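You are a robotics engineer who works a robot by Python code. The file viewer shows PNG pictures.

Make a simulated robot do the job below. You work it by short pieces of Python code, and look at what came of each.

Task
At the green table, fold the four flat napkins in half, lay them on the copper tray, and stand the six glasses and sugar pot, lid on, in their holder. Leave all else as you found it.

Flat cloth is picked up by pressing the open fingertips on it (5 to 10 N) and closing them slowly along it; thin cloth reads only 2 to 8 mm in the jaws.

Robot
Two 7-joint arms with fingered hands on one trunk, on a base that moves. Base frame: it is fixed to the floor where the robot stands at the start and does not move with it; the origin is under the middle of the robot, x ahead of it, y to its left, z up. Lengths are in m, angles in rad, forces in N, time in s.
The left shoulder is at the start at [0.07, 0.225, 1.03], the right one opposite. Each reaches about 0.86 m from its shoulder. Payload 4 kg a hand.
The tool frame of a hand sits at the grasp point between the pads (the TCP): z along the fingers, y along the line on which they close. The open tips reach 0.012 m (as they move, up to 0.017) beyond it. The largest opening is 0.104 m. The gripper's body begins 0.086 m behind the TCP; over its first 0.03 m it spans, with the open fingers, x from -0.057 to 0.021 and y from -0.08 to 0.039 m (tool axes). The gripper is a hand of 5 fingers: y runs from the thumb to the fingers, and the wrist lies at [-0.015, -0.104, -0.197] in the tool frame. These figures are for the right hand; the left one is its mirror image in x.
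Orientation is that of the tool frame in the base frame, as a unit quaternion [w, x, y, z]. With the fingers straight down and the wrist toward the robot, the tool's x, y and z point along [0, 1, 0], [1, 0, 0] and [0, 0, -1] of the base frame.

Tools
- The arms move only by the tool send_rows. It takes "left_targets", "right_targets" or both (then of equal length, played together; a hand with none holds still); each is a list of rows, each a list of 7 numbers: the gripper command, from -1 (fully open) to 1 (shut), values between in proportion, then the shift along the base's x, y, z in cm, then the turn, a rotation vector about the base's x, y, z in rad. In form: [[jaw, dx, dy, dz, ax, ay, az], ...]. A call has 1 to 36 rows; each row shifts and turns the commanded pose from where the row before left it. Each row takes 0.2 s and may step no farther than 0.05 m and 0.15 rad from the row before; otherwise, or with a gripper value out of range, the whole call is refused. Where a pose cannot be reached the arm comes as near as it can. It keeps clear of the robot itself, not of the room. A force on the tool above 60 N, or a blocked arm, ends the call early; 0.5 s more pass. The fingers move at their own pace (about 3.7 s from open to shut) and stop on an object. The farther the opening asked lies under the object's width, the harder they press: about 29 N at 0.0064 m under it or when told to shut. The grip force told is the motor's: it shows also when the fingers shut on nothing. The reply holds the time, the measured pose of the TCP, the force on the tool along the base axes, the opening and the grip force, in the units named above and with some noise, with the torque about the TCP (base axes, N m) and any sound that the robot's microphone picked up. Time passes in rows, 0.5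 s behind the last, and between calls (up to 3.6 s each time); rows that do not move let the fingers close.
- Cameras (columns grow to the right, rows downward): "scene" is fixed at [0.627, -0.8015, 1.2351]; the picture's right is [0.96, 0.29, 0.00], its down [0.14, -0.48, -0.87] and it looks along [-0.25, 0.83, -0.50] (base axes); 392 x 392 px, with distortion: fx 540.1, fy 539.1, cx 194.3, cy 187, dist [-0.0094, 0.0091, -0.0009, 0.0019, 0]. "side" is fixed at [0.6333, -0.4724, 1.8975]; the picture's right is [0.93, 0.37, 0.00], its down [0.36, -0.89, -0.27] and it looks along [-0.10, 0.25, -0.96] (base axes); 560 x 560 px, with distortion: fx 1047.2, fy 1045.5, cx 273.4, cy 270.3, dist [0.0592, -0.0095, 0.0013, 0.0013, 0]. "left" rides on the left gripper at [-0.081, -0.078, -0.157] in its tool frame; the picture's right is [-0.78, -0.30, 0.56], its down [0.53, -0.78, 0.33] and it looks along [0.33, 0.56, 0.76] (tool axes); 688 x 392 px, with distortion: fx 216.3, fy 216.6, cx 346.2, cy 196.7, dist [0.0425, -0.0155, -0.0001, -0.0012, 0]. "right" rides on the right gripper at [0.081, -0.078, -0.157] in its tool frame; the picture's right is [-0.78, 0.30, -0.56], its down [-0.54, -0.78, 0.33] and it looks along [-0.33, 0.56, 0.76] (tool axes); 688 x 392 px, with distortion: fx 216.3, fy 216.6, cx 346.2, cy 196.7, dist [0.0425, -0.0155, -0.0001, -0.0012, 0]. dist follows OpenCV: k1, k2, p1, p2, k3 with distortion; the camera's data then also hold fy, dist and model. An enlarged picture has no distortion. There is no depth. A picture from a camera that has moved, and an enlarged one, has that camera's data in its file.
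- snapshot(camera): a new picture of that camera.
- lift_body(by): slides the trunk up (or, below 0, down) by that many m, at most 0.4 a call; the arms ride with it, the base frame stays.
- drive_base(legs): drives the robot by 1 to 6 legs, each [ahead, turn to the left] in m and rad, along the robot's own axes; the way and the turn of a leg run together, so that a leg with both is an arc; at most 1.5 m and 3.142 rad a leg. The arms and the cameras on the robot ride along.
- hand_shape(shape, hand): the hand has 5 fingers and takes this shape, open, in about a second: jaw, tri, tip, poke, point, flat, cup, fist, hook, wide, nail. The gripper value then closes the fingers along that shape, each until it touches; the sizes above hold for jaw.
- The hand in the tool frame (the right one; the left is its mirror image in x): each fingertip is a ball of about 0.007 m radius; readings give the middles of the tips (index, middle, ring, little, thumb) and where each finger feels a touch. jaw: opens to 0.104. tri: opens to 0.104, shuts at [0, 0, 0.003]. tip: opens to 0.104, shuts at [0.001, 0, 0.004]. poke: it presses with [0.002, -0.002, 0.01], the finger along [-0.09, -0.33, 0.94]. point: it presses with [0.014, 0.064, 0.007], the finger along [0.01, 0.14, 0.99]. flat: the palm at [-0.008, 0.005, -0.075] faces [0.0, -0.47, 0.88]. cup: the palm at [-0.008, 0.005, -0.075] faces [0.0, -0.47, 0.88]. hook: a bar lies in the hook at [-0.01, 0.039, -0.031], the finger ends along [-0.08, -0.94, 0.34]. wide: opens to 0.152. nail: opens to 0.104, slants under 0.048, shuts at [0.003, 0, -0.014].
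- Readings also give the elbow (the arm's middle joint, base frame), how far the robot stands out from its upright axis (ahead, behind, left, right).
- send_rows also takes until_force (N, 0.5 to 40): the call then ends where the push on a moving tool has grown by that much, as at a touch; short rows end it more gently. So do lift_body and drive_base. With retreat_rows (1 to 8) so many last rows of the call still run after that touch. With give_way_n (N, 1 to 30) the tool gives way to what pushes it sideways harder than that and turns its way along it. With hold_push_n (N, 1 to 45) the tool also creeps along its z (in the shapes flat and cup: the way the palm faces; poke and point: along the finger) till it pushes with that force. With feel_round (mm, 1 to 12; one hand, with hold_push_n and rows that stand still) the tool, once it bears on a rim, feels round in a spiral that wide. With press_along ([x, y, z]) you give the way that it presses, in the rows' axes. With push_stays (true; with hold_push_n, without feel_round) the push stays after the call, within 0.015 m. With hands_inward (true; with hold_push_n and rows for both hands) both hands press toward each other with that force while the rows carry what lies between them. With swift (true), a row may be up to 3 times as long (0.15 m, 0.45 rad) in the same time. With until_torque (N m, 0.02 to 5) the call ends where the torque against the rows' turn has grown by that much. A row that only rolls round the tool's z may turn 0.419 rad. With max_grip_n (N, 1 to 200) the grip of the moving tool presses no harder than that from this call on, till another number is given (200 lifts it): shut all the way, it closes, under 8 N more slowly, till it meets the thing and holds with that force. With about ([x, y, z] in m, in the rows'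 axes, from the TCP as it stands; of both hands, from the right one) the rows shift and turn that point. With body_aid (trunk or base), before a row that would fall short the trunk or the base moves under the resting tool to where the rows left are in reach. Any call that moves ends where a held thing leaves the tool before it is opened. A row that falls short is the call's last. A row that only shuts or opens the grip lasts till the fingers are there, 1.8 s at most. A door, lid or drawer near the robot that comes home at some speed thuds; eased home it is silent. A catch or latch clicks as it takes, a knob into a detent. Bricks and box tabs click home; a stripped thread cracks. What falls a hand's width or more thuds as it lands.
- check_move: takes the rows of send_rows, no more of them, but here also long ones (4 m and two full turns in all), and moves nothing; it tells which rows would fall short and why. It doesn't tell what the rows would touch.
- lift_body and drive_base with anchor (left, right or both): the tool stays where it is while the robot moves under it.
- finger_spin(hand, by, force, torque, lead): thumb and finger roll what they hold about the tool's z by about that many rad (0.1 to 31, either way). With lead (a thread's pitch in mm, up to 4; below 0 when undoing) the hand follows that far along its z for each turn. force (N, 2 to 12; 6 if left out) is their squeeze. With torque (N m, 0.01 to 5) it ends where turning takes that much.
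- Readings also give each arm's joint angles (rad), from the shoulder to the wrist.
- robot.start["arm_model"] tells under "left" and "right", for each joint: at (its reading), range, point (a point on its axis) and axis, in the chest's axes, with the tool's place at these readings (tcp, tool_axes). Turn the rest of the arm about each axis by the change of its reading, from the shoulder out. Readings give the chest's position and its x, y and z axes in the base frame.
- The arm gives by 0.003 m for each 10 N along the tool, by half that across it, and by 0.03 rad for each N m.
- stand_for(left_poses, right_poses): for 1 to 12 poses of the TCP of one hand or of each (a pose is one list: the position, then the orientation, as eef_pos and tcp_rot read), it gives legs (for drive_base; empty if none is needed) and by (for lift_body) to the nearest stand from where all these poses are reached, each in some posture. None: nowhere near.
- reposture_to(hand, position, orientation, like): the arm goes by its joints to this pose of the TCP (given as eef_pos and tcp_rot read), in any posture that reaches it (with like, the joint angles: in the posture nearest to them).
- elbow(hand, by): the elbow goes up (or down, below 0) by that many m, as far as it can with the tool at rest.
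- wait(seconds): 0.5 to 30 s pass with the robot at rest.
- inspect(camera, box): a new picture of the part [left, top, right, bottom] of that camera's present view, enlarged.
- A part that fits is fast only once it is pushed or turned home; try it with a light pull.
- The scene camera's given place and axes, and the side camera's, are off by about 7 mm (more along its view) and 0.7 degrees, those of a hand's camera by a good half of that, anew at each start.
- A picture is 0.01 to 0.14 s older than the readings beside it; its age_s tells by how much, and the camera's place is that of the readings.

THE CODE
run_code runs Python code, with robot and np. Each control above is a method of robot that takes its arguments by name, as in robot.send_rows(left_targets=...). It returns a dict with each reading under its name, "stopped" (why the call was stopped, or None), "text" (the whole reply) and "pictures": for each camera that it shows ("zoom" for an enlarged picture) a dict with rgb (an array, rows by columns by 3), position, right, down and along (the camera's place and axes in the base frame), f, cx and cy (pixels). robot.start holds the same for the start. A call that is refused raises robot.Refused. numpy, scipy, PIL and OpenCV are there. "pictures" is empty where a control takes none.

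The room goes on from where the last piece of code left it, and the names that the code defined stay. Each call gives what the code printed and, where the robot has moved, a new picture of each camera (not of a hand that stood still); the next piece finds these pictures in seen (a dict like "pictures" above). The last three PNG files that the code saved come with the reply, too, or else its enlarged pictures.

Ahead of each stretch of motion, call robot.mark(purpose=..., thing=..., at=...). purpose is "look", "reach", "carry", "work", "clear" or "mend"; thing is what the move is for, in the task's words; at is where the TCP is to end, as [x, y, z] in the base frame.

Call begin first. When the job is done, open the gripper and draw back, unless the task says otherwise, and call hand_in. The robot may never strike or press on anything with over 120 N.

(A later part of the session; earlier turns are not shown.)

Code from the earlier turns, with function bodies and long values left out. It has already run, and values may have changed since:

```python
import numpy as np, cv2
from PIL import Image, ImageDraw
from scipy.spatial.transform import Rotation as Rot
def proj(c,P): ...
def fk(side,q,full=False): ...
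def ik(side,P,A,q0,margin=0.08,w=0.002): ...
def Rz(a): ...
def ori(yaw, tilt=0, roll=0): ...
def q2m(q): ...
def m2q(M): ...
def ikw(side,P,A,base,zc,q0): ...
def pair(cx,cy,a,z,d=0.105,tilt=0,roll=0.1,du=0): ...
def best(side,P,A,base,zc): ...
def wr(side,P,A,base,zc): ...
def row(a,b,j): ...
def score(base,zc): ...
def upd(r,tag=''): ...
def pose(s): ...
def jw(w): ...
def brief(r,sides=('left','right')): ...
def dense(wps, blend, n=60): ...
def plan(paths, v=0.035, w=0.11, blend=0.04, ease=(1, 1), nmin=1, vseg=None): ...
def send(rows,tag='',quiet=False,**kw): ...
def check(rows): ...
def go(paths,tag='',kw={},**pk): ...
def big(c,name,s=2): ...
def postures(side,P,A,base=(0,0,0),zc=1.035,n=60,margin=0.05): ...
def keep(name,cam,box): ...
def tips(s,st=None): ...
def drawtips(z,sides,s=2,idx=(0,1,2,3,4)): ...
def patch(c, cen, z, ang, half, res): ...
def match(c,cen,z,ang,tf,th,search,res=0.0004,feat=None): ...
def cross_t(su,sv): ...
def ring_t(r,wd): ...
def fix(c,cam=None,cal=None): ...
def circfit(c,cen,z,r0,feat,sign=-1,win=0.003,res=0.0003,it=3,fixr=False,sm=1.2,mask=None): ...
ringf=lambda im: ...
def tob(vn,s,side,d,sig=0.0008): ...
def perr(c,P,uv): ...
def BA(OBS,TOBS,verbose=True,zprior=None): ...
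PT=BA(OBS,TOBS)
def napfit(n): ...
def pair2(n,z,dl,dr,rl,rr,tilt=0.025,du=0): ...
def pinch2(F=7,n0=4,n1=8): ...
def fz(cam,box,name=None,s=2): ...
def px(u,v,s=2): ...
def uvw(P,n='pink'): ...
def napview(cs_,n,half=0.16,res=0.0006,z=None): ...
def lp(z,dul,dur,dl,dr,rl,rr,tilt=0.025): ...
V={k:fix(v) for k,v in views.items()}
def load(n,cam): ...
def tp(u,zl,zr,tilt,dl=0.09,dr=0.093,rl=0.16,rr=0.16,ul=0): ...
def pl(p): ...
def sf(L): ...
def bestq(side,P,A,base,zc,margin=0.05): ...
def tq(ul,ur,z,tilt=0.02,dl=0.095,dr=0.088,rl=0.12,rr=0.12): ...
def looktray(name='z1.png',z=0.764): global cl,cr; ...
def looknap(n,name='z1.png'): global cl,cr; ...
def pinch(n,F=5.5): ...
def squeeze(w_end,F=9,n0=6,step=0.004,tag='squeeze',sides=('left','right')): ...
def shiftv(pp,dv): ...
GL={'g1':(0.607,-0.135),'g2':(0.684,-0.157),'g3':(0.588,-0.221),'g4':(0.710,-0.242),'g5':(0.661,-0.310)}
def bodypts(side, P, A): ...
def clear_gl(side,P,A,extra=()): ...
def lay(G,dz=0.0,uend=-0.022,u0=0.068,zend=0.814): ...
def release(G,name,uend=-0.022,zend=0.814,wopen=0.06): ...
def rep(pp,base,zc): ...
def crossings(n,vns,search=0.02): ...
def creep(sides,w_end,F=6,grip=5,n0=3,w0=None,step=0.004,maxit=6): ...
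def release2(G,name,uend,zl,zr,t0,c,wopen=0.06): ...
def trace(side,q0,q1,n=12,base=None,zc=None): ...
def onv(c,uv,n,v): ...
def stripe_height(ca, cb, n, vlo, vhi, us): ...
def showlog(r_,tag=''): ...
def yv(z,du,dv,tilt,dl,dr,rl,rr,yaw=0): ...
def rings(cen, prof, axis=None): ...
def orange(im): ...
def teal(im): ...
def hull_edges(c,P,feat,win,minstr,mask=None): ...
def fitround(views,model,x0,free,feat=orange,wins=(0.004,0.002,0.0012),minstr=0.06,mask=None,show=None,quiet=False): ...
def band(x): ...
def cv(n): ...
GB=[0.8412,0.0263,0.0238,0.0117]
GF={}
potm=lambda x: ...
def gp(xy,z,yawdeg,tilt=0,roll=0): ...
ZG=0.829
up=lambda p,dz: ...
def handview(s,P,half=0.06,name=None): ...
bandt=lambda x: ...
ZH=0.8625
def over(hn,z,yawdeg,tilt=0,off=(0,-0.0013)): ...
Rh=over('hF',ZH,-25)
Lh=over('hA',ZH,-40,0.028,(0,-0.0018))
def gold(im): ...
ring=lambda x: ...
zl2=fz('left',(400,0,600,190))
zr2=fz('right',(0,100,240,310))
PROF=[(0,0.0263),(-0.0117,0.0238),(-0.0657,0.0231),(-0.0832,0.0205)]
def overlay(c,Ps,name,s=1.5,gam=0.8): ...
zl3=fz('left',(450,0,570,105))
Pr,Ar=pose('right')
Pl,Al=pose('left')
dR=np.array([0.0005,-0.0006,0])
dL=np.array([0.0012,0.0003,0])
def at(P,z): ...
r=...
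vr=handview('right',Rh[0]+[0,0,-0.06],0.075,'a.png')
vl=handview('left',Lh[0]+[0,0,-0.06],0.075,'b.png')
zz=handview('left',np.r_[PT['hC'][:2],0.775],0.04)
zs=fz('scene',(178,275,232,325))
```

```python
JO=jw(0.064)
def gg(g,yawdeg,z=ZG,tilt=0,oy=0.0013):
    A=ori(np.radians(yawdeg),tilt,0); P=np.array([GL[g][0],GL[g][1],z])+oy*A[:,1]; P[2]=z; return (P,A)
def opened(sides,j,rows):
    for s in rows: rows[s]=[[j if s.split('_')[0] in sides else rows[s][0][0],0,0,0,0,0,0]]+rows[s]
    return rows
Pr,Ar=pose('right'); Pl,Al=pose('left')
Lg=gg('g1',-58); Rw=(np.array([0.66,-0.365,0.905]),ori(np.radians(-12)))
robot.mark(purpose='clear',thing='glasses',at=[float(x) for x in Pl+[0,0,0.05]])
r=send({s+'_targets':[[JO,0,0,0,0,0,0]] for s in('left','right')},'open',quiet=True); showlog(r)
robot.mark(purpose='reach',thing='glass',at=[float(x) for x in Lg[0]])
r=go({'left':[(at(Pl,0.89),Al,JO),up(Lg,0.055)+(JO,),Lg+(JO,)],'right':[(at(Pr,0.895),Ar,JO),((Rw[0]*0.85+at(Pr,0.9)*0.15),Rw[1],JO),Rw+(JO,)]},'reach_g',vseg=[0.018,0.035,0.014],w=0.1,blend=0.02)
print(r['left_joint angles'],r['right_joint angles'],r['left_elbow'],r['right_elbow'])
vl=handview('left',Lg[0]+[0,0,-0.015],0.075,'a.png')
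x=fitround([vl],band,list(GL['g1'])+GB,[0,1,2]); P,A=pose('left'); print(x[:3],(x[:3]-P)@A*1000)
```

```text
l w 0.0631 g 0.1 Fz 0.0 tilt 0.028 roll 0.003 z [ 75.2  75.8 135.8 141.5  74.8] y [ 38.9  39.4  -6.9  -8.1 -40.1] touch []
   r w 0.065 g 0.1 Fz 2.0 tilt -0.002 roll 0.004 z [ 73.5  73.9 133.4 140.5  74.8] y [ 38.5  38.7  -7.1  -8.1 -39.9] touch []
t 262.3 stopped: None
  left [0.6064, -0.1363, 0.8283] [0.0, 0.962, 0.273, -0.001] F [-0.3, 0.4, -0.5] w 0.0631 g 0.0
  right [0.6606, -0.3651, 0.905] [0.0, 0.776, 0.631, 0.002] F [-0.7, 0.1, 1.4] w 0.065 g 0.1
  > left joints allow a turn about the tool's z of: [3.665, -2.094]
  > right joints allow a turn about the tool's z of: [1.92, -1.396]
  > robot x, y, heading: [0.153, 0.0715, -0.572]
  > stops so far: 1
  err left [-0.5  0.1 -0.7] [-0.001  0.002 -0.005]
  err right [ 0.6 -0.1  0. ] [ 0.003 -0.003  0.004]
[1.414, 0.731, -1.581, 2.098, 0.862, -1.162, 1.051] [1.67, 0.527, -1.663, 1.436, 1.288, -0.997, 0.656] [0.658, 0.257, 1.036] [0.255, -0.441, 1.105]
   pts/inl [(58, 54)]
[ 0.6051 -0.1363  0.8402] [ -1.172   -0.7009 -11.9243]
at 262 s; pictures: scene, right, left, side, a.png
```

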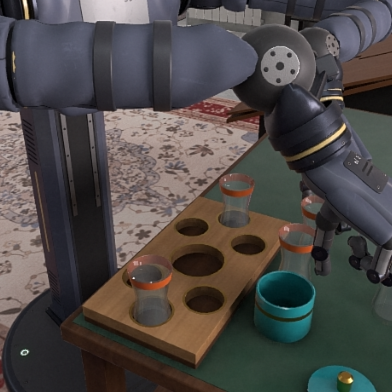

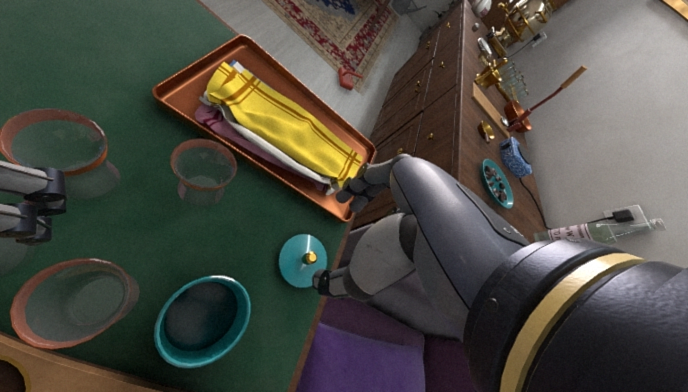

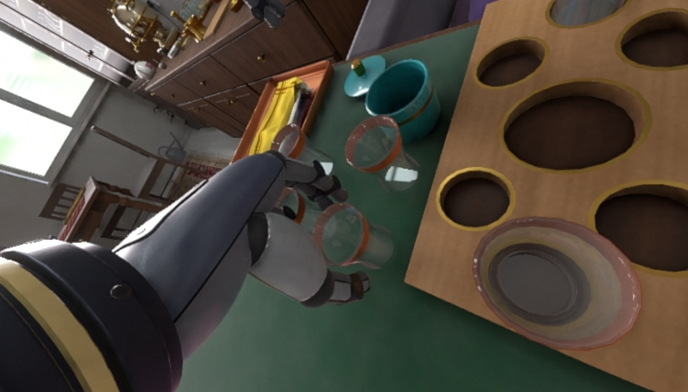

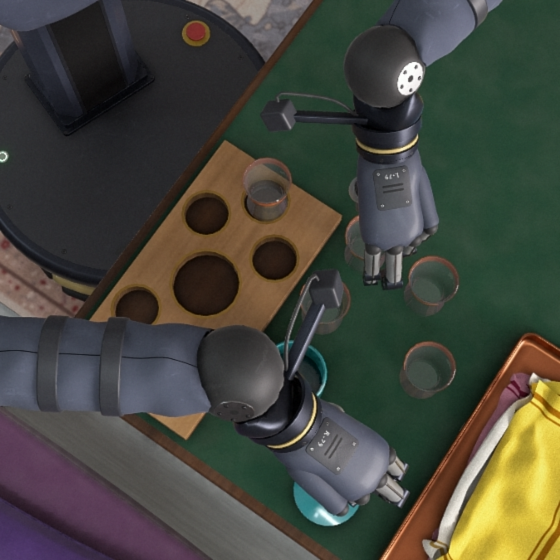

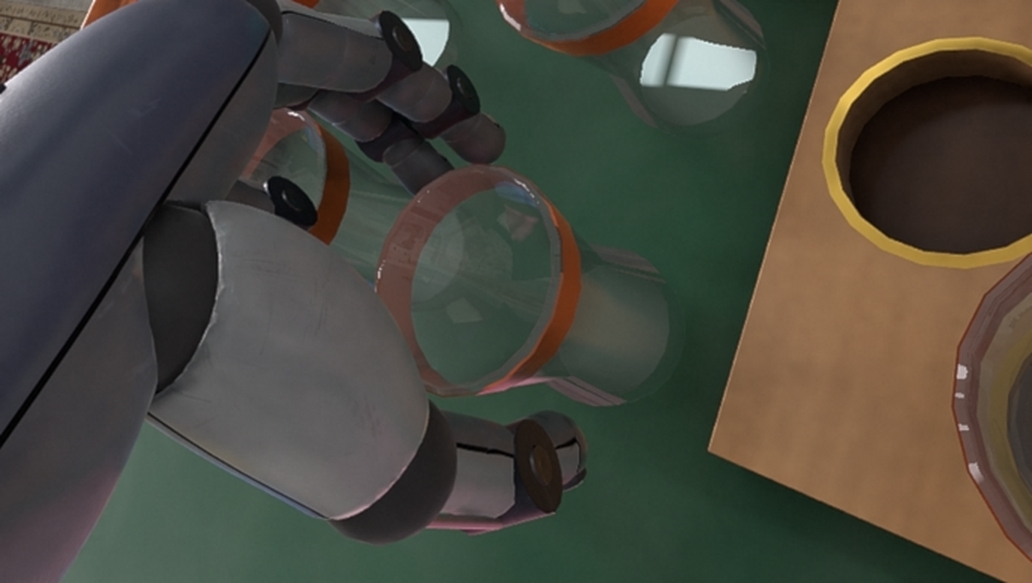

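```python
V['r_lid']=fz('right',(265,220,345,300)); V['r_pot']=fz('right',(140,265,270,375)); V['l_lid']=fz('left',(330,40,450,150))
for g in('g2','g3','g4'):
    c=handview('right',np.r_[GL[g],0.835],0.05); x=fitround([c],band,list(GL[g])+GB,[0,1],quiet=True); print(g,None if x is None else np.round((x[:2]-GL[g])*1000,1))
r=send({'left_targets':[[1,0,0,0,0,0,0]]},'grip',quiet=True,max_grip_n=10); showlog(r)
assert 0.03<r['left_gripper_width']<0.045
Pl,Al=pose('left'); Lh=over('hC',ZH,-56,0,(0,-0.0018)); Rg=gg('g4',-10); Pr,Ar=pose('right')
robot.mark(purpose='carry',thing='glass',at=[float(x) for x in Lh[0]])
r=go({'left':[(at(Pl,0.94),Al,1),(at(Lh[0],0.94),Lh[1],1),up(Lh,0.03)+(1,),Lh+(1,)],'right':[(Pr,Ar,JO),(Pr*0.4+0.6*at(Rg[0],0.895),Rg[1],JO),up(Rg,0.045)+(JO,),Rg+(JO,)]},'carry_g',vseg=[0.022,0.035,0.022,0.012],w=0.1,blend=[0,0.025,0.03,0.012,0])
print(r['left_joint angles'],r['right_joint angles'],r['left_elbow'],r['right_elbow']); showlog(r)
def inhole(s,hn,name=None):
    P,A=pose(s); c=handview(s,P+[0,0,-0.04],0.075,name)
    x=fitround([c],band,list(P+[0,0,0.0135])+GB[1:],[0,1,2],quiet=True)
    h=fitround([c],ring,[PT[hn][0],PT[hn][1],0.7854,0.0279],[0,1],feat=gold,wins=(0.002,0.0012),quiet=True)
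    print(s,hn,'glass in tool',np.round((x[:3]-P)@A*1000,1),'glass-PT',np.round((x[:2]-PT[hn][:2])*1000,1),'hole-PT',None if h is None else np.round((h[:2]-PT[hn][:2])*1000,1),'top',round(x[2],4))
    return x
def inhand(s,g,name=None):
    P,A=pose(s); c=handview(s,P+[0,0,-0.015],0.075,name); x=fitround([c],band,list(GL[g])+GB,[0,1,2]); print(s,g,x[:3],'in tool',np.round((x[:3]-P)@A*1000,1)); return x
xl=inhole('left','hC','a.png'); xr=inhand('right','g4','b.png')
```

```text
g2 [-0.  -1.3]
g3 [ 0.1 -1.2]
g4 [ 0.2 -0. ]
   l w 0.0367 g 7.8 Fz -0.5 tilt -0.001 roll -0.002 z [ 65.2  64.6 128.5 136.1  65.4] y [ 24.   24.   -6.9  -6.7 -28.8] touch [0, 1, 4]
   r w 0.065 g 0.0 Fz 1.4 tilt 0.003 roll 0.003 z [141.3 141.7 200.3 206.8 142.2] y [ 38.5  38.7  -7.3  -8.9 -39.9] touch []
t 268.5 stopped: None
  left [0.427, -0.1621, 0.8621] [0.0, 0.957, 0.292, -0.003] F [0.4, -0.1, -0.5] w 0.036 g 9.9
  right [0.7112, -0.244, 0.8289] [0.002, 0.767, 0.641, -0.001] F [-1.2, 0.2, 2.1] w 0.065 g 0.1
  > left_touch: [[-0.0074, 0.0191, 0.0029], [0.0081, 0.019, 0.0028], -, -, [0.0019, -0.0235, 0.0028]]
  > left joints allow a turn about the tool's z of: [2.269, -1.396]
  > right joints allow a turn about the tool's z of: [1.571, -1.396]
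  > robot x, y, heading: [0.153, 0.0715, -0.572]
  > stops so far: 1
  err left [ 0.2  0.4 -0.4] [-0.002  0.006 -0.001]
  err right [-0.4 -0.1 -0.1] [-0.004 -0.001 -0.004]
[1.564, 0.269, -1.649, 2.318, 0.869, -1.567, 1.663] [1.562, 0.229, -1.733, 1.342, 1.089, -0.958, 0.918] [0.641, 0.104, 1.072] [0.333, -0.38, 1.07]
   l w 0.036 g 9.9 Fz -0.5 tilt -0.002 roll -0.006 z [ 98.7  98.  167.3 172.5  98.9] y [ 24.   23.2  -5.5  -4.4 -28.8] touch [0, 1, 4]
   r w 0.065 g 0.1 Fz 2.1 tilt 0.002 roll -0.004 z [ 65.2  65.7 124.5 131.   66.2] y [ 38.5  38.7  -7.3  -8.9 -39.9] touch []
left hC glass in tool [ -0.4  -1.4 -15.5] glass-PT [ 0.2 -0.1] hole-PT [-0.2  0.1] top 0.8776
   pts/inl [(42, 39)]
right g4 [ 0.7097 -0.2423  0.8433] in tool [  1.3  -1.7 -14.4]
at 268 s; pictures: scene, right, left, side, a.png, b.png
```

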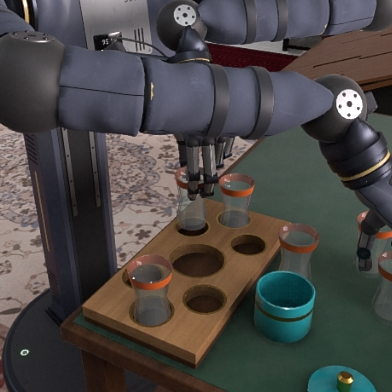

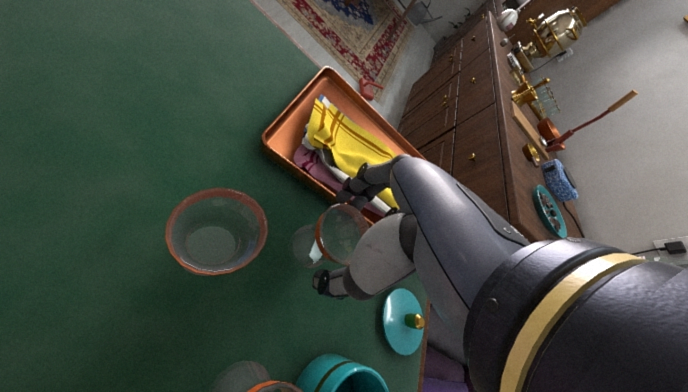

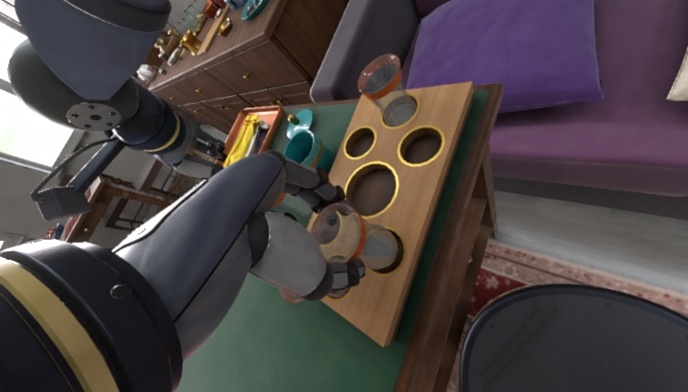

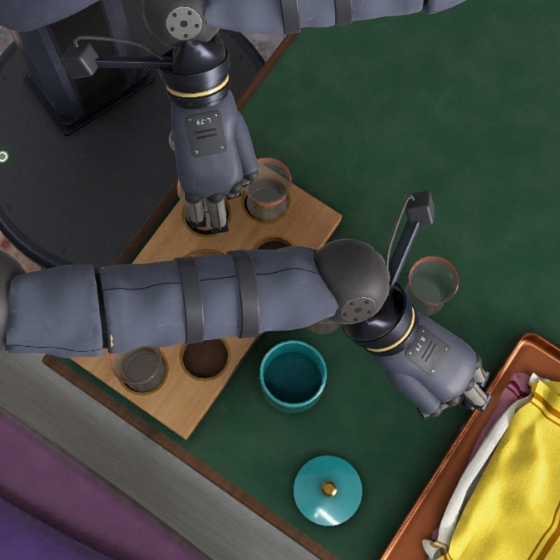

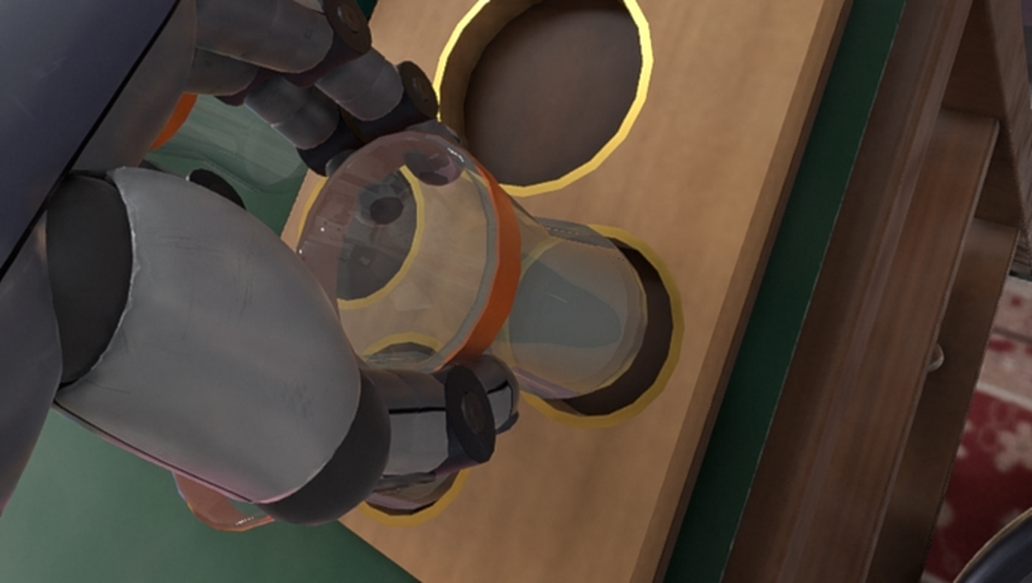

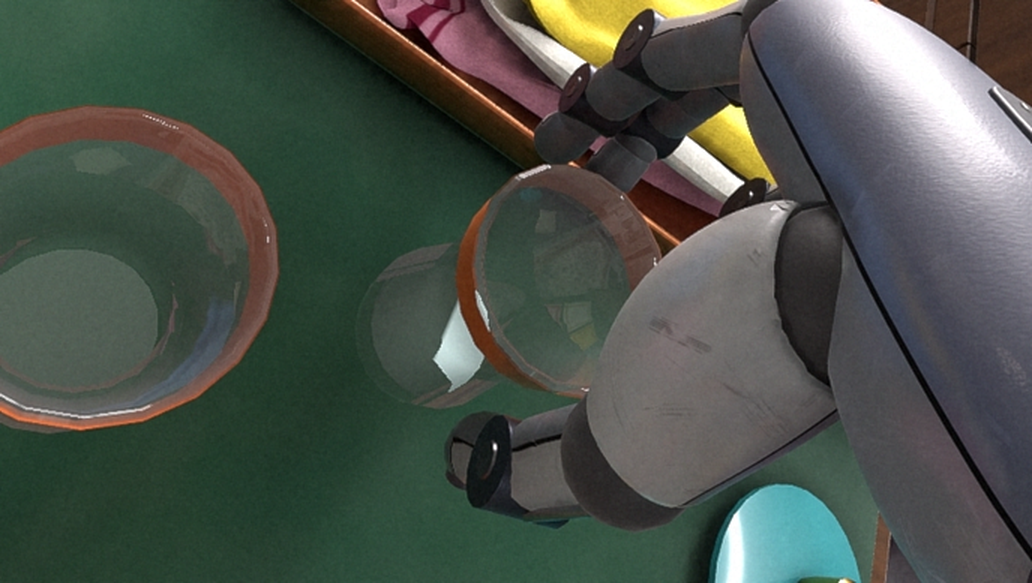

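```python
def insert(s,d=(0,0),zend=0.8335,other=None):
    P,A=pose(s); P=P+[d[0],d[1],0]
    rows=plan({s:[(at(P,0.857),A,1),(at(P,zend),A,1)]},v=0.005,blend=0.002,ease=(0,0))
    if other: rows[other[0]+'_targets']=[[other[1],0,0,0,0,0,0]]*len(rows[s+'_targets'])
    r=send(rows,'insert',quiet=True,until_force=5,max_grip_n=10); print(r['time_s'],r['stopped'] and r['stopped'][:70],r[s+'_eef_pos']); showlog(r); return r
robot.mark(purpose='carry',thing='glass',at=[float(x) for x in at(Lh[0],0.837)])
r=insert('left',(-0.0004,0.0002),other=('right',1))
xl=inhole('left','hC','a.png')
```

```text
270.4 stopped in row 6 (left hand): the force on the tool changed by as much [0.426, -0.1619, 0.8379]
   l w 0.0367 g 9.8 Fz 0.6 tilt -0.002 roll -0.006 z [ 74.4  73.8 143.1 148.3  74.7] y [ 23.   23.2  -5.5  -4.4 -28.8] touch [0, 1, 4]
   r w 0.036 g 7.0 Fz 1.3 tilt 0.002 roll -0.004 z [ 64.7  64.6 129.6 135.1  66.7] y [ 22.4  24.   -6.9  -6.5 -29.3] touch [0, 1, 4]
left hC glass in tool [ -0.   -0.7 -14.2] glass-PT [-0.1 -0.2] hole-PT [0.1 0.5] top 0.8521
at 270 s; pictures: scene, right, left, side, a.png
```

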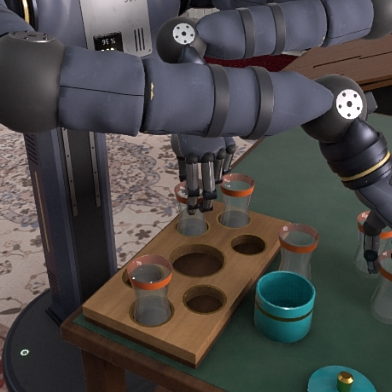

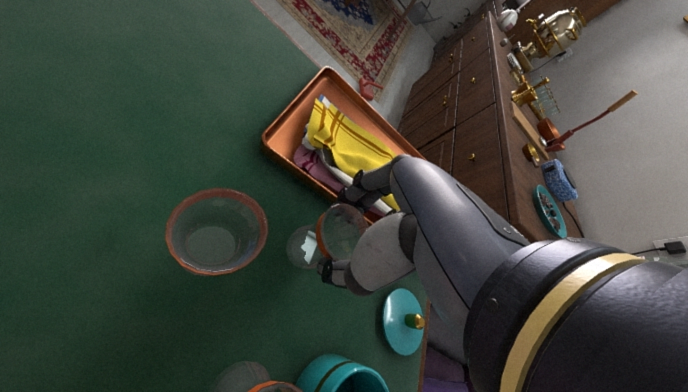

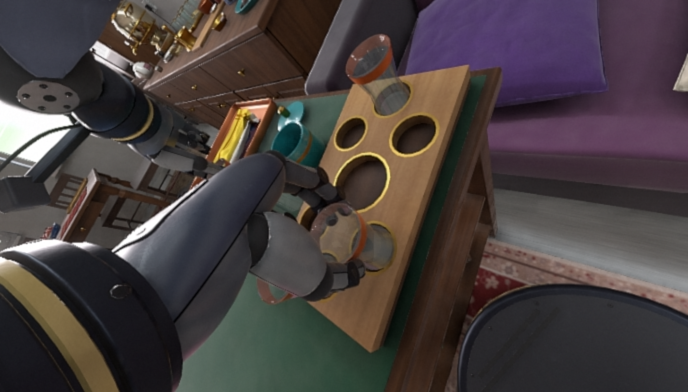

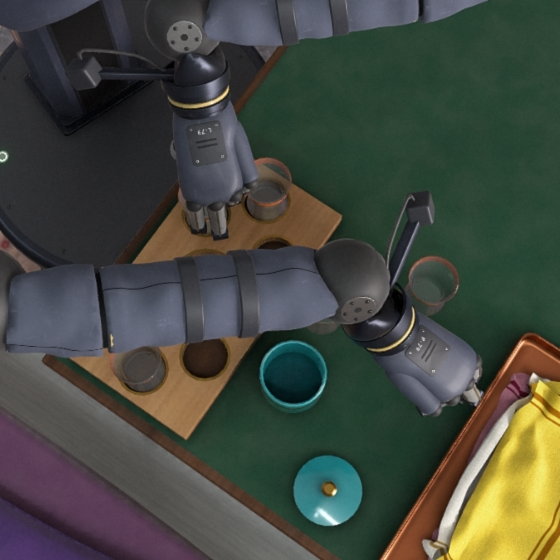

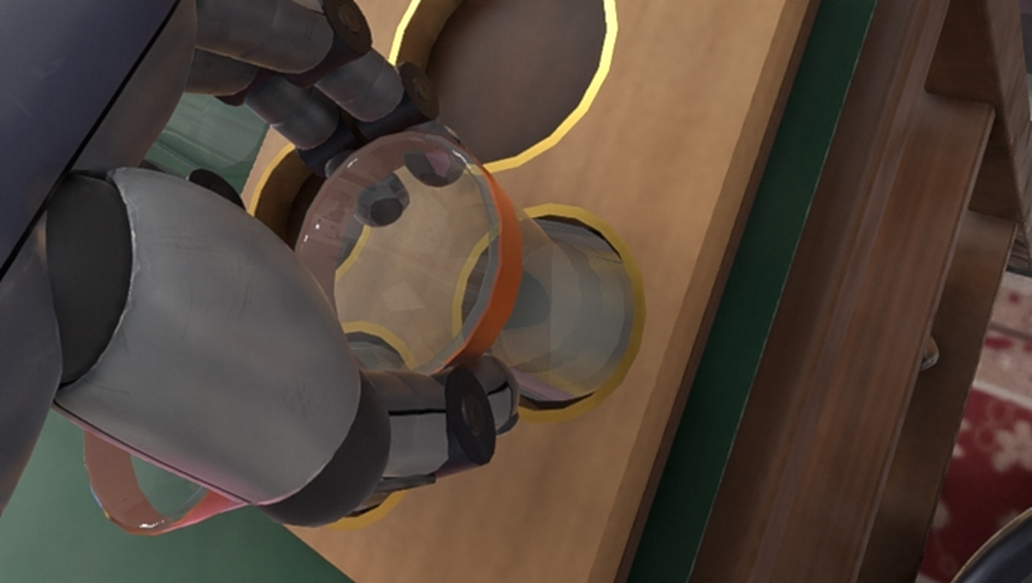

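```python
def hs(side,P,A):
    m=-1 if side=='left' else 1
    L=[((0,0.045,-0.055),0.03),((-0.04,0.035,-0.06),0.03),((0,0,0),0.045),((-0.015,0.01,-0.09),0.04)]
    return bodypts(side,P,A)+[(P+A@np.array([m*p[0],p[1],p[2]]),r_) for p,r_ in L]
def rowposes(rows,s):
    P,A=pose(s); out=[]
    for x in rows[s+'_targets']:
        P=P+np.array(x[1:4])/100; A=Rot.from_rotvec(x[4:]).as_matrix()@A; out.append((P,A))
    return out
def handgap(rows):
    o=[]
    for a,b in zip(rowposes(rows,'left'),rowposes(rows,'right')):
        o.append(min(np.linalg.norm(p-q)-r1-r2 for p,r1 in hs('left',*a) for q,r2 in hs('right',*b)))
    return np.round(o,2)
Pl,Al=pose('left'); Pr,Ar=pose('right'); JO2=jw(0.062)
robot.mark(purpose='carry',thing='glass',at=[float(PT['hE'][0]),float(PT['hE'][1]),0.838])
rows=plan({'right':[(at(Pr,0.938),Ar,1)]},v=0.02,nmin=7); rows['left_targets']=[[JO2,0,0,0,0,0,0]]*len(rows['right_targets'])
r=send(rows,'open_lift',quiet=True); showlog(r)
assert r['left_gripper_width']>0.058 and r['right_gripper_width']>0.03
Pl,Al=pose('left'); Pr,Ar=pose('right'); Rh=over('hE',ZH,18,0,(0,-0.0016)); O=lambda d,t=0:ori(np.radians(d),t)
pl_=[(at(Pl,0.895),Al,JO2),(np.array([0.565,-0.095,0.90]),O(-28),JO2),(np.array([0.73,0.09,0.92]),O(-5),JO2),(np.array([0.74,0.11,0.925]),O(-3),JO2),(np.array([0.74,0.11,0.925]),O(-3),JO2)]
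pr=[(Pr,Ar,1),(Pr+[-0.03,-0.02,0],O(-6),1),(at(Rh[0],0.938),Rh[1],1),up(Rh,0.03)+(1,),Rh+(1,)]
rows=plan({'left':pl_,'right':pr},vseg=[0.02,0.035,0.035,0.022,0.012],w=0.1,blend=[0,0.02,0.05,0.03,0.012,0]); print(handgap(rows))
assert check(rows) and handgap(rows).min()>0.02
r=send(rows,'carry_g'); print(r['left_joint angles'],r['right_joint angles'],r['left_elbow'],r['right_elbow'])
xr=inhole('right','hE','a.png')
```

```text
l w 0.0619 g 0.0 Fz 0.0 tilt -0.002 roll -0.006 z [ 74.   73.8 132.9 140.6  74.6] y [ 37.   38.1  -6.6  -8.4 -39.2] touch []
   r w 0.0362 g 10.1 Fz -0.2 tilt 0.002 roll -0.004 z [173.6 174.1 243.5 248.  175.6] y [ 22.4  22.6  -4.4  -6.4 -29.3] touch [0, 1, 4]
[0.17 0.17 0.16 0.15 0.13 0.1  0.09 0.08 0.09 0.06 0.06 0.1  0.15 0.2  0.23 0.27 0.31 0.33 0.34 0.35 0.35 0.36]
t 277.2 stopped: None
  left [0.7401, 0.1098, 0.9251] [-0.001, 0.723, 0.691, 0.002] F [1.0, 0.3, -1.0] w 0.0619 g 0.1
  right [0.398, -0.289, 0.8624] [-0.001, 0.589, 0.808, 0.001] F [-0.3, 1.8, 0.4] w 0.035 g 9.9
  > right_touch: [[0.0083, 0.0176, 0.0024], [-0.0064, 0.019, 0.0028], -, -, [-0.0001, -0.0249, 0.0017]]
  > left joints allow a turn about the tool's z of: [4.014, -1.745]
  > right joints allow a turn about the tool's z of: [0.524, -3.491]
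  > robot x, y, heading: [0.153, 0.0715, -0.572]
  > stops so far: 1
[1.639, 1.326, -1.503, 2.222, 1.025, -1.564, 1.396] [1.573, 1.237, -1.665, 2.363, 1.323, -0.883, 0.316] [0.585, 0.434, 1.086] [0.03, -0.482, 1.076]
right hE glass in tool [  1.   -2.4 -14.8] glass-PT [-1.3  0.9] hole-PT [-0.2  0.3] top 0.8772
at 277 s; pictures: scene, right, left, side, a.png
```

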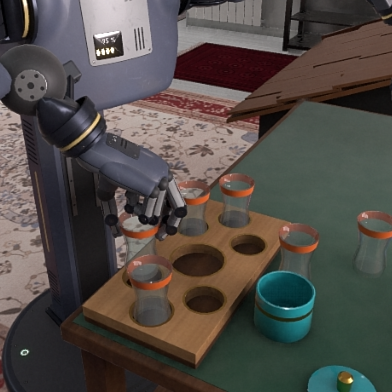

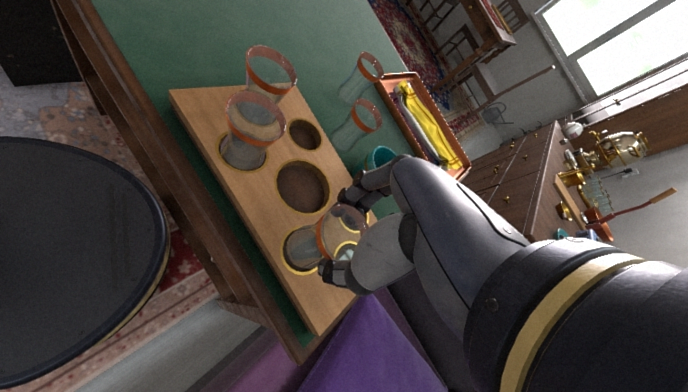

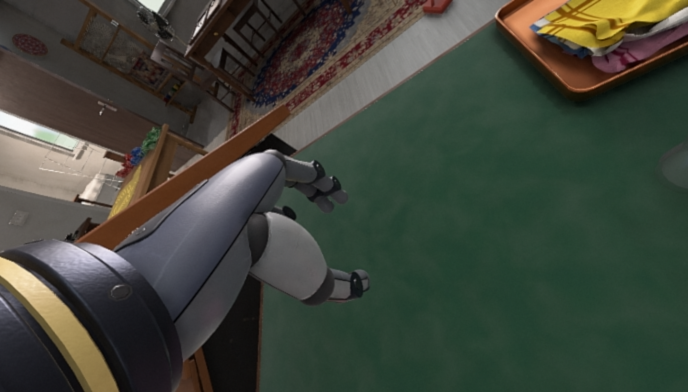

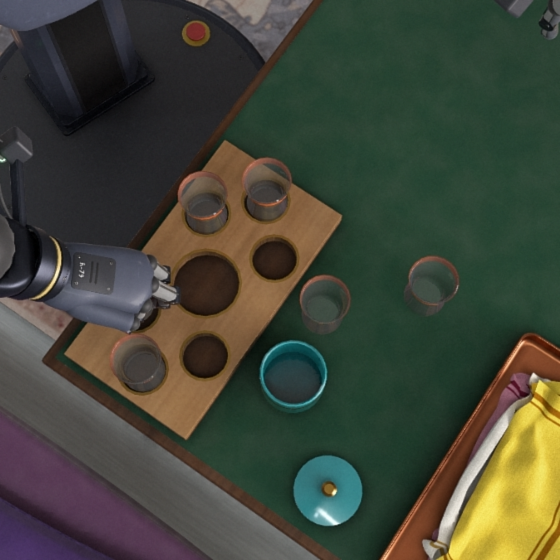

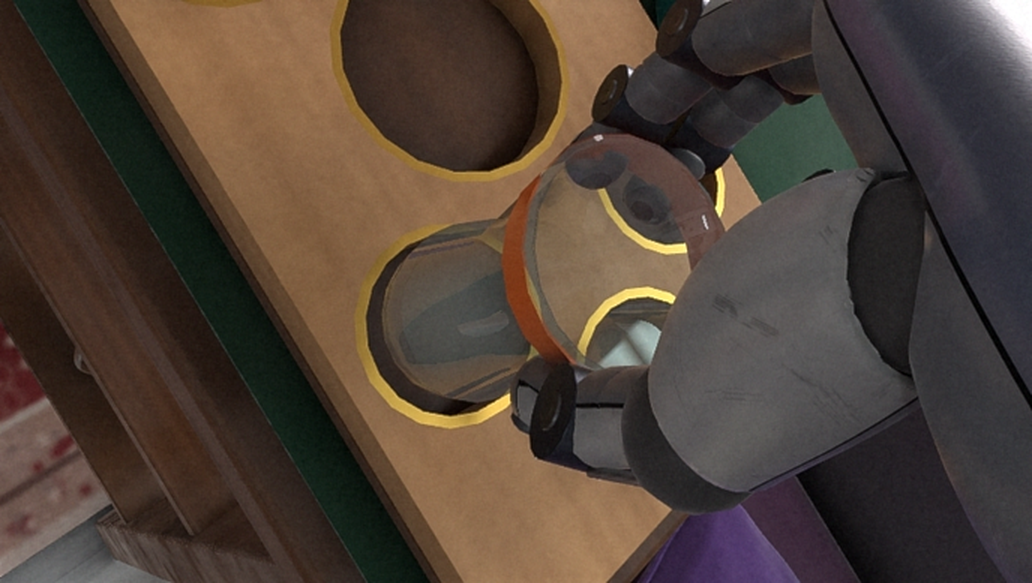

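```python
robot.mark(purpose='carry',thing='glass',at=[float(x) for x in at(Rh[0],0.837)])
r=insert('right',(0.0011,-0.0014))
xr=inhole('right','hE','a.png')
```

```text
279.1 stopped in row 6 (right hand): the force on the tool changed by as muc [0.3992, -0.2901, 0.8378]
   l w 0.0619 g 0.0 Fz -0.9 tilt 0.001 roll 0.004 z [161.6 161.4 220.5 228.3 161.8] y [ 38.6  38.1  -6.6  -8.4 -39.2] touch []
   r w 0.0348 g 9.9 Fz 2.0 tilt -0.001 roll 0.004 z [ 73.8  75.1 143.4 147.8  74.3] y [ 23.5  22.8  -4.4  -6.4 -29.3] touch [0, 1, 4]
right hE glass in tool [  2.   -2.1 -13.7] glass-PT [-0.1  0.8] hole-PT [-0.3  0.4] top 0.8515
at 279 s; pictures: scene, right, side, a.png
```

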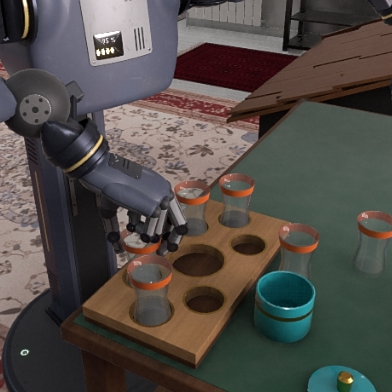

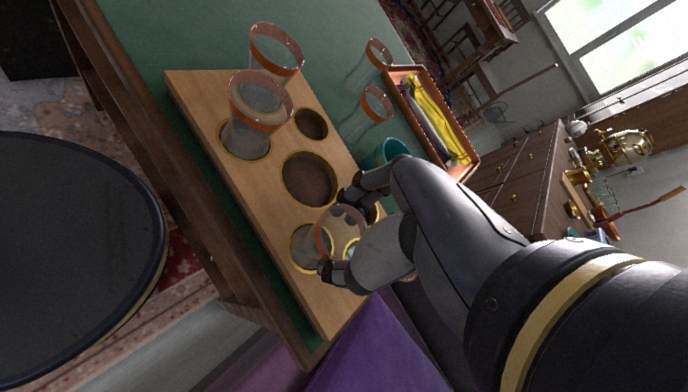

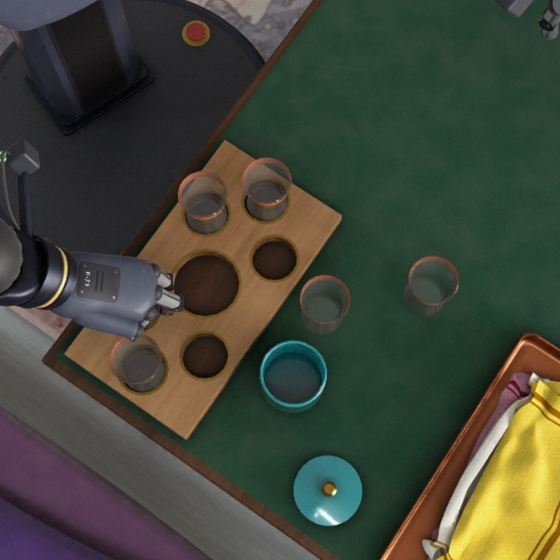

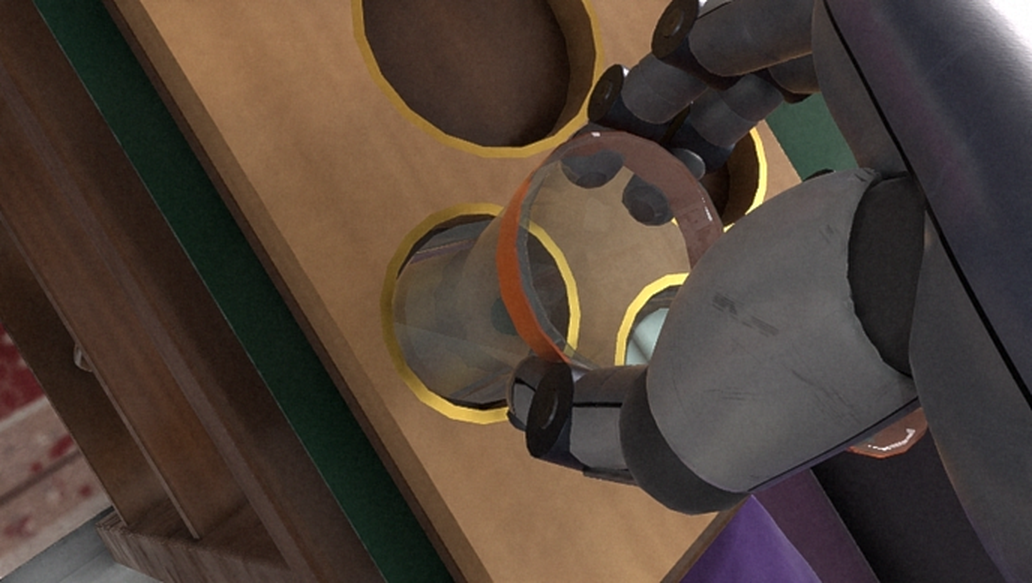

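```python
def next_pick(s,target,jo=JO,zup=0.893,thing='glass',dz=0.05):
    P,A=pose(s)
    robot.mark(purpose='clear',thing='glass',at=[float(x) for x in at(P,zup)])
    r=send({s+'_targets':[[JO2,0,0,0,0,0,0]]},'open',quiet=True); assert r[s+'_gripper_width']>0.057
    robot.mark(purpose='reach',thing=thing,at=[float(x) for x in target[0]])
    r=go({s:[(at(P,zup),A,JO2),up(target,dz)+(jo,),target+(jo,)]},'reach_g',vseg=[0.02,0.035,0.014],w=0.11,blend=0.02)
    print(r[s+'_joint angles'],r[s+'_elbow']); return r
GL['g3']=(GL['g3'][0],GL['g3'][1]-0.0005); GL['g2']=(GL['g2'][0],GL['g2'][1]-0.0005)
Rg=gg('g3',-35); r=next_pick('right',Rg,dz=0.058)
xr=inhand('right','g3','a.png')
```

```text
t 284.3 stopped: None
  right [0.5876, -0.2172, 0.8289] [0.0, 0.887, 0.461, -0.001] F [-1.1, 1.3, 0.6] w 0.0643 g 0.1
  > right joints allow a turn about the tool's z of: [1.745, -4.014]
  > robot x, y, heading: [0.153, 0.0715, -0.572]
  > stops so far: 1
  err right [-0.1  0.4 -0.1] [-0.001  0.002 -0.001]
[1.524, 0.363, -1.689, 1.887, 0.838, -1.482, 1.641] [0.301, -0.41, 1.058]
   pts/inl [(52, 48)]
right g3 [ 0.5866 -0.2169  0.8405] in tool [ -0.4  -1.  -11.6]
at 284 s; pictures: scene, right, side, a.png
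```

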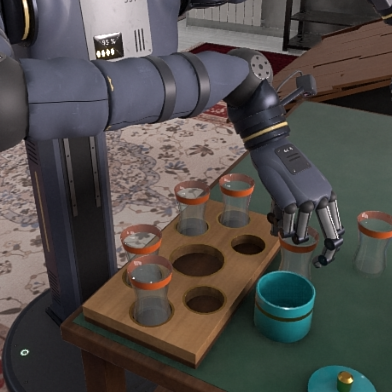

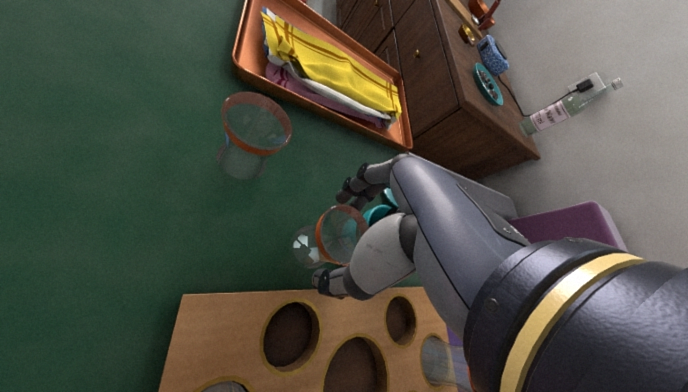

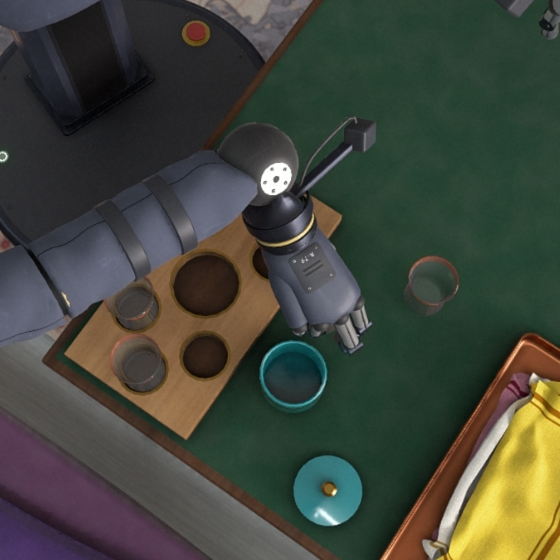

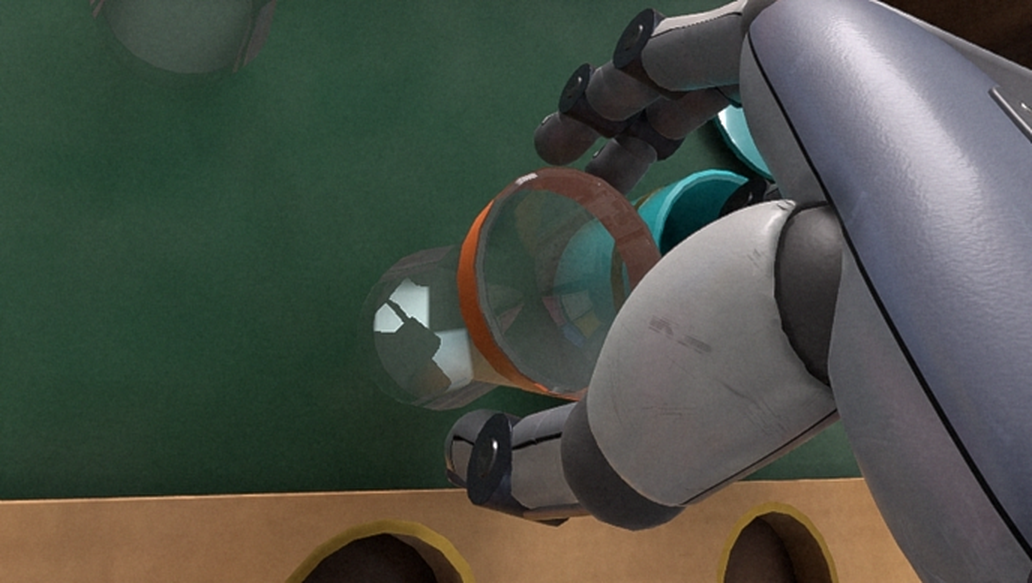

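```python
def grip_carry(s,hn,yaw,zc_,off=(0.0005,-0.0018)):
    r=send({s+'_targets':[[1,0,0,0,0,0,0]]},'grip',quiet=True,max_grip_n=10); showlog(r)
    assert 0.03<r[s+'_gripper_width']<0.045
    P,A=pose(s); Rh=over(hn,ZH,yaw,0,off)
    robot.mark(purpose='carry',thing='glass',at=[float(x) for x in at(Rh[0],0.838)])
    r=go({s:[(at(P,zc_),A,1),(at(Rh[0],zc_),Rh[1],1),Rh+(1,)]},'carry_g',vseg=[0.02,0.03,0.013],w=0.1,blend=[0,0.018,0.02,0])
    print(r[s+'_joint angles'],r[s+'_elbow']); return inhole(s,hn,'a.png')
xr=grip_carry('right','hD',-48,0.90)
```

```text
l w 0.0619 g 0.1 Fz -2.3 tilt 0.001 roll 0.004 z [161.6 161.4 220.5 228.3 161.8] y [ 38.6  38.1  -6.6  -8.4 -39.2] touch []
   r w 0.0372 g 9.8 Fz 0.7 tilt -0.001 roll -0.002 z [ 65.6  65.4 129.7 135.4  66.5] y [ 23.9  24.   -7.   -6.9 -29.3] touch [0, 1, 4]
t 289.2 stopped: None
  right [0.4868, -0.3117, 0.8621] [0.001, 0.934, 0.358, 0.0] F [-0.4, 1.0, -0.6] w 0.035 g 7.0
  > right_touch: [[0.0061, 0.0191, 0.0029], [-0.0087, 0.0192, 0.0028], -, -, [-0.0004, -0.0234, 0.0018]]
  > right joints allow a turn about the tool's z of: [1.396, -4.363]
  > robot x, y, heading: [0.153, 0.0715, -0.572]
  > stops so far: 1
  err right [-0.4 -0.2 -0.4] [-0.002 -0.001 -0.001]
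[1.581, 0.735, -1.662, 2.189, 0.89, -1.606, 1.735] [0.194, -0.47, 1.078]
right hD glass in tool [ -2.9  -1.  -14.1] glass-PT [-2.5 -3.1] hole-PT [ 0.  -0.6] top 0.8762
at 289 s; pictures: scene, right, side, a.png
```

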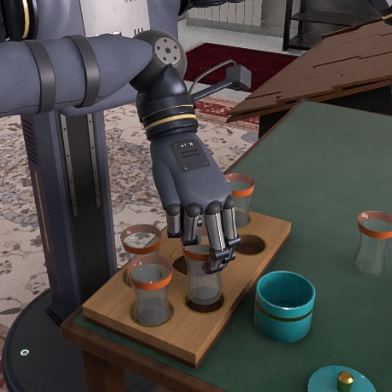

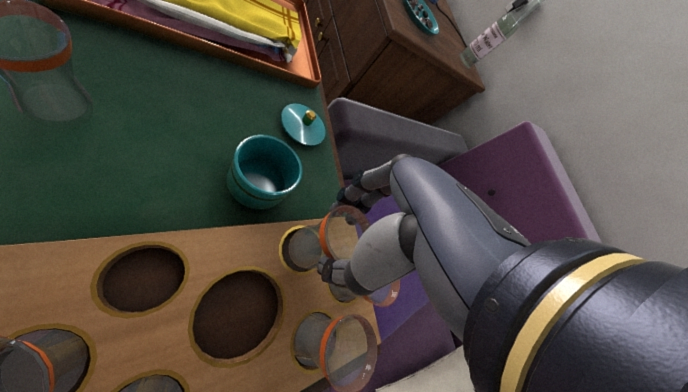

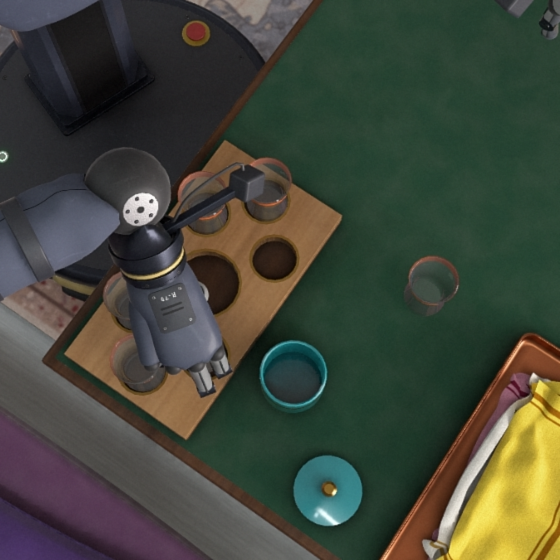

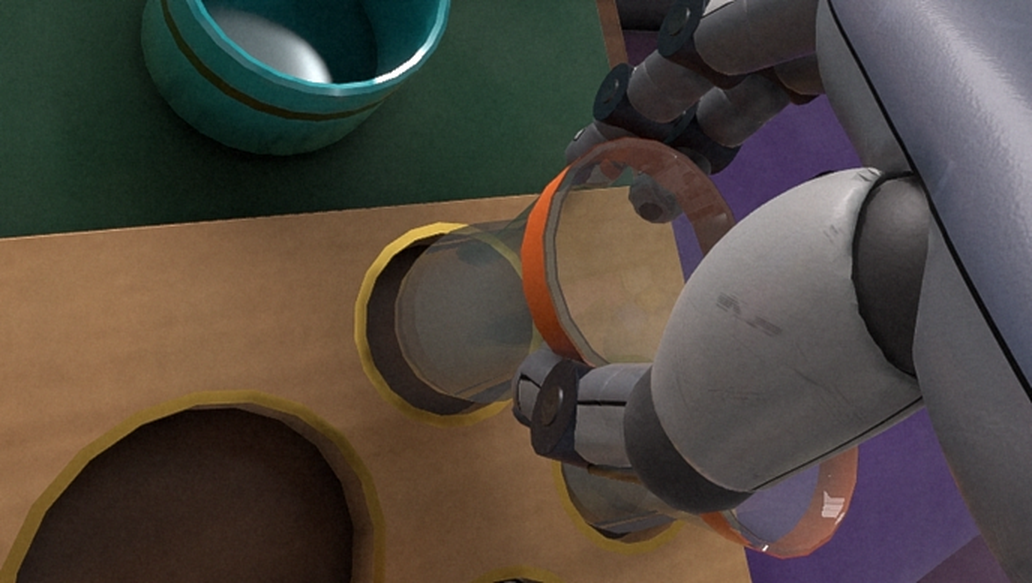

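```python
r=insert('right',(0.0012,0.0017))
xr=inhole('right','hD','a.png')
```

```text
291.2 stopped in row 6 (right hand): the force on the tool changed by as muc [0.4884, -0.3099, 0.837]
   l w 0.0619 g 0.2 Fz -1.7 tilt 0.001 roll 0.004 z [161.5 161.3 220.4 228.2 161.7] y [ 38.6  38.1  -6.6  -8.4 -39.2] touch []
   r w 0.035 g 9.4 Fz 2.3 tilt 0.004 roll -0.001 z [ 73.5  73.  143.3 146.7  73.8] y [ 23.   24.5  -3.9  -5.6 -27.7] touch [0, 1, 4]
right hD glass in tool [ -2.4  -1.  -14.7] glass-PT [-0.5 -1. ] hole-PT [-0.  -0.8] top 0.8517
at 291 s; pictures: scene, right, side, a.png
```

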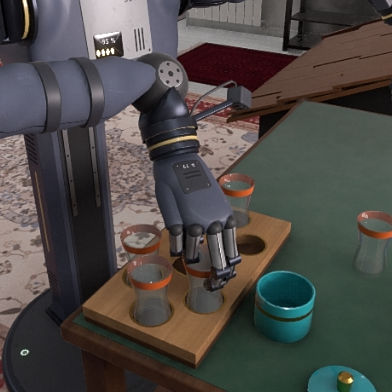

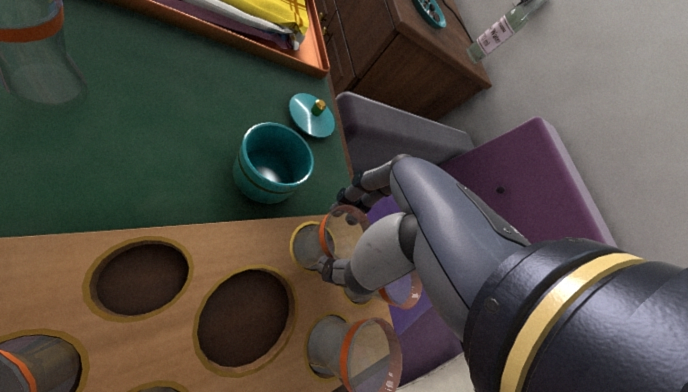

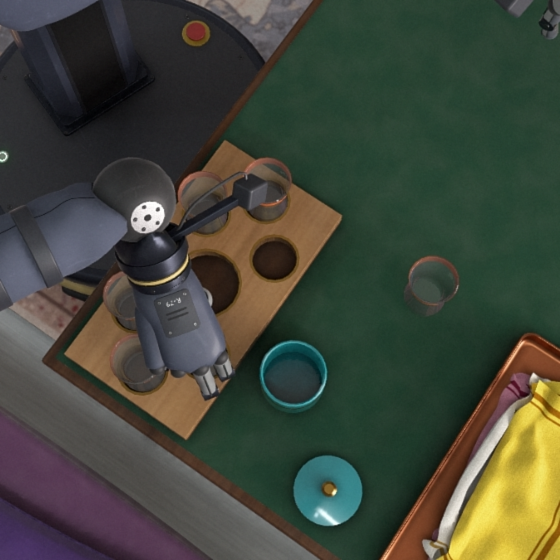

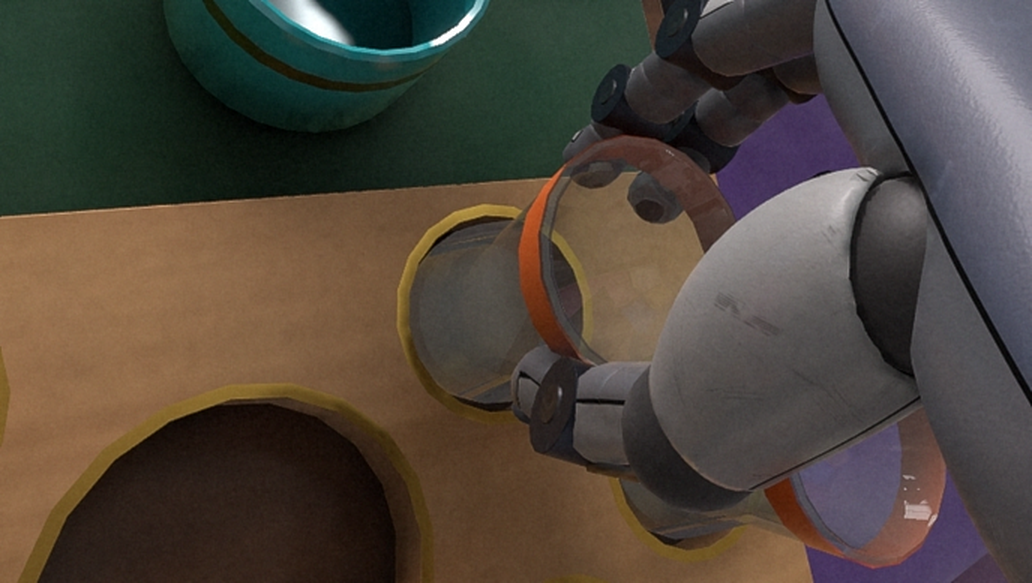

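```python
V['r_pot2']=fz('right',(215,80,350,215))
Rg=gg('g2',8); r=next_pick('right',Rg,dz=0.052)
xr=inhand('right','g2','a.png')
```

```text
t 296.7 stopped: None
  right [0.6853, -0.1551, 0.8283] [0.0, 0.653, 0.757, 0.001] F [-0.9, -0.2, 1.4] w 0.0636 g 0.1
  > right joints allow a turn about the tool's z of: [1.745, -1.571]
  > robot x, y, heading: [0.153, 0.0715, -0.572]
  > stops so far: 1
  err right [ 0.1  0.5 -0.7] [ 0.002 -0.001  0.008]
[1.48, 0.204, -1.621, 1.484, 1.084, -0.965, 0.71] [0.337, -0.373, 1.046]
   pts/inl [(51, 51)]
right g2 [ 0.683  -0.1549  0.8409] in tool [  0.5  -2.2 -12.6]
at 297 s; pictures: scene, right, side, a.png
```

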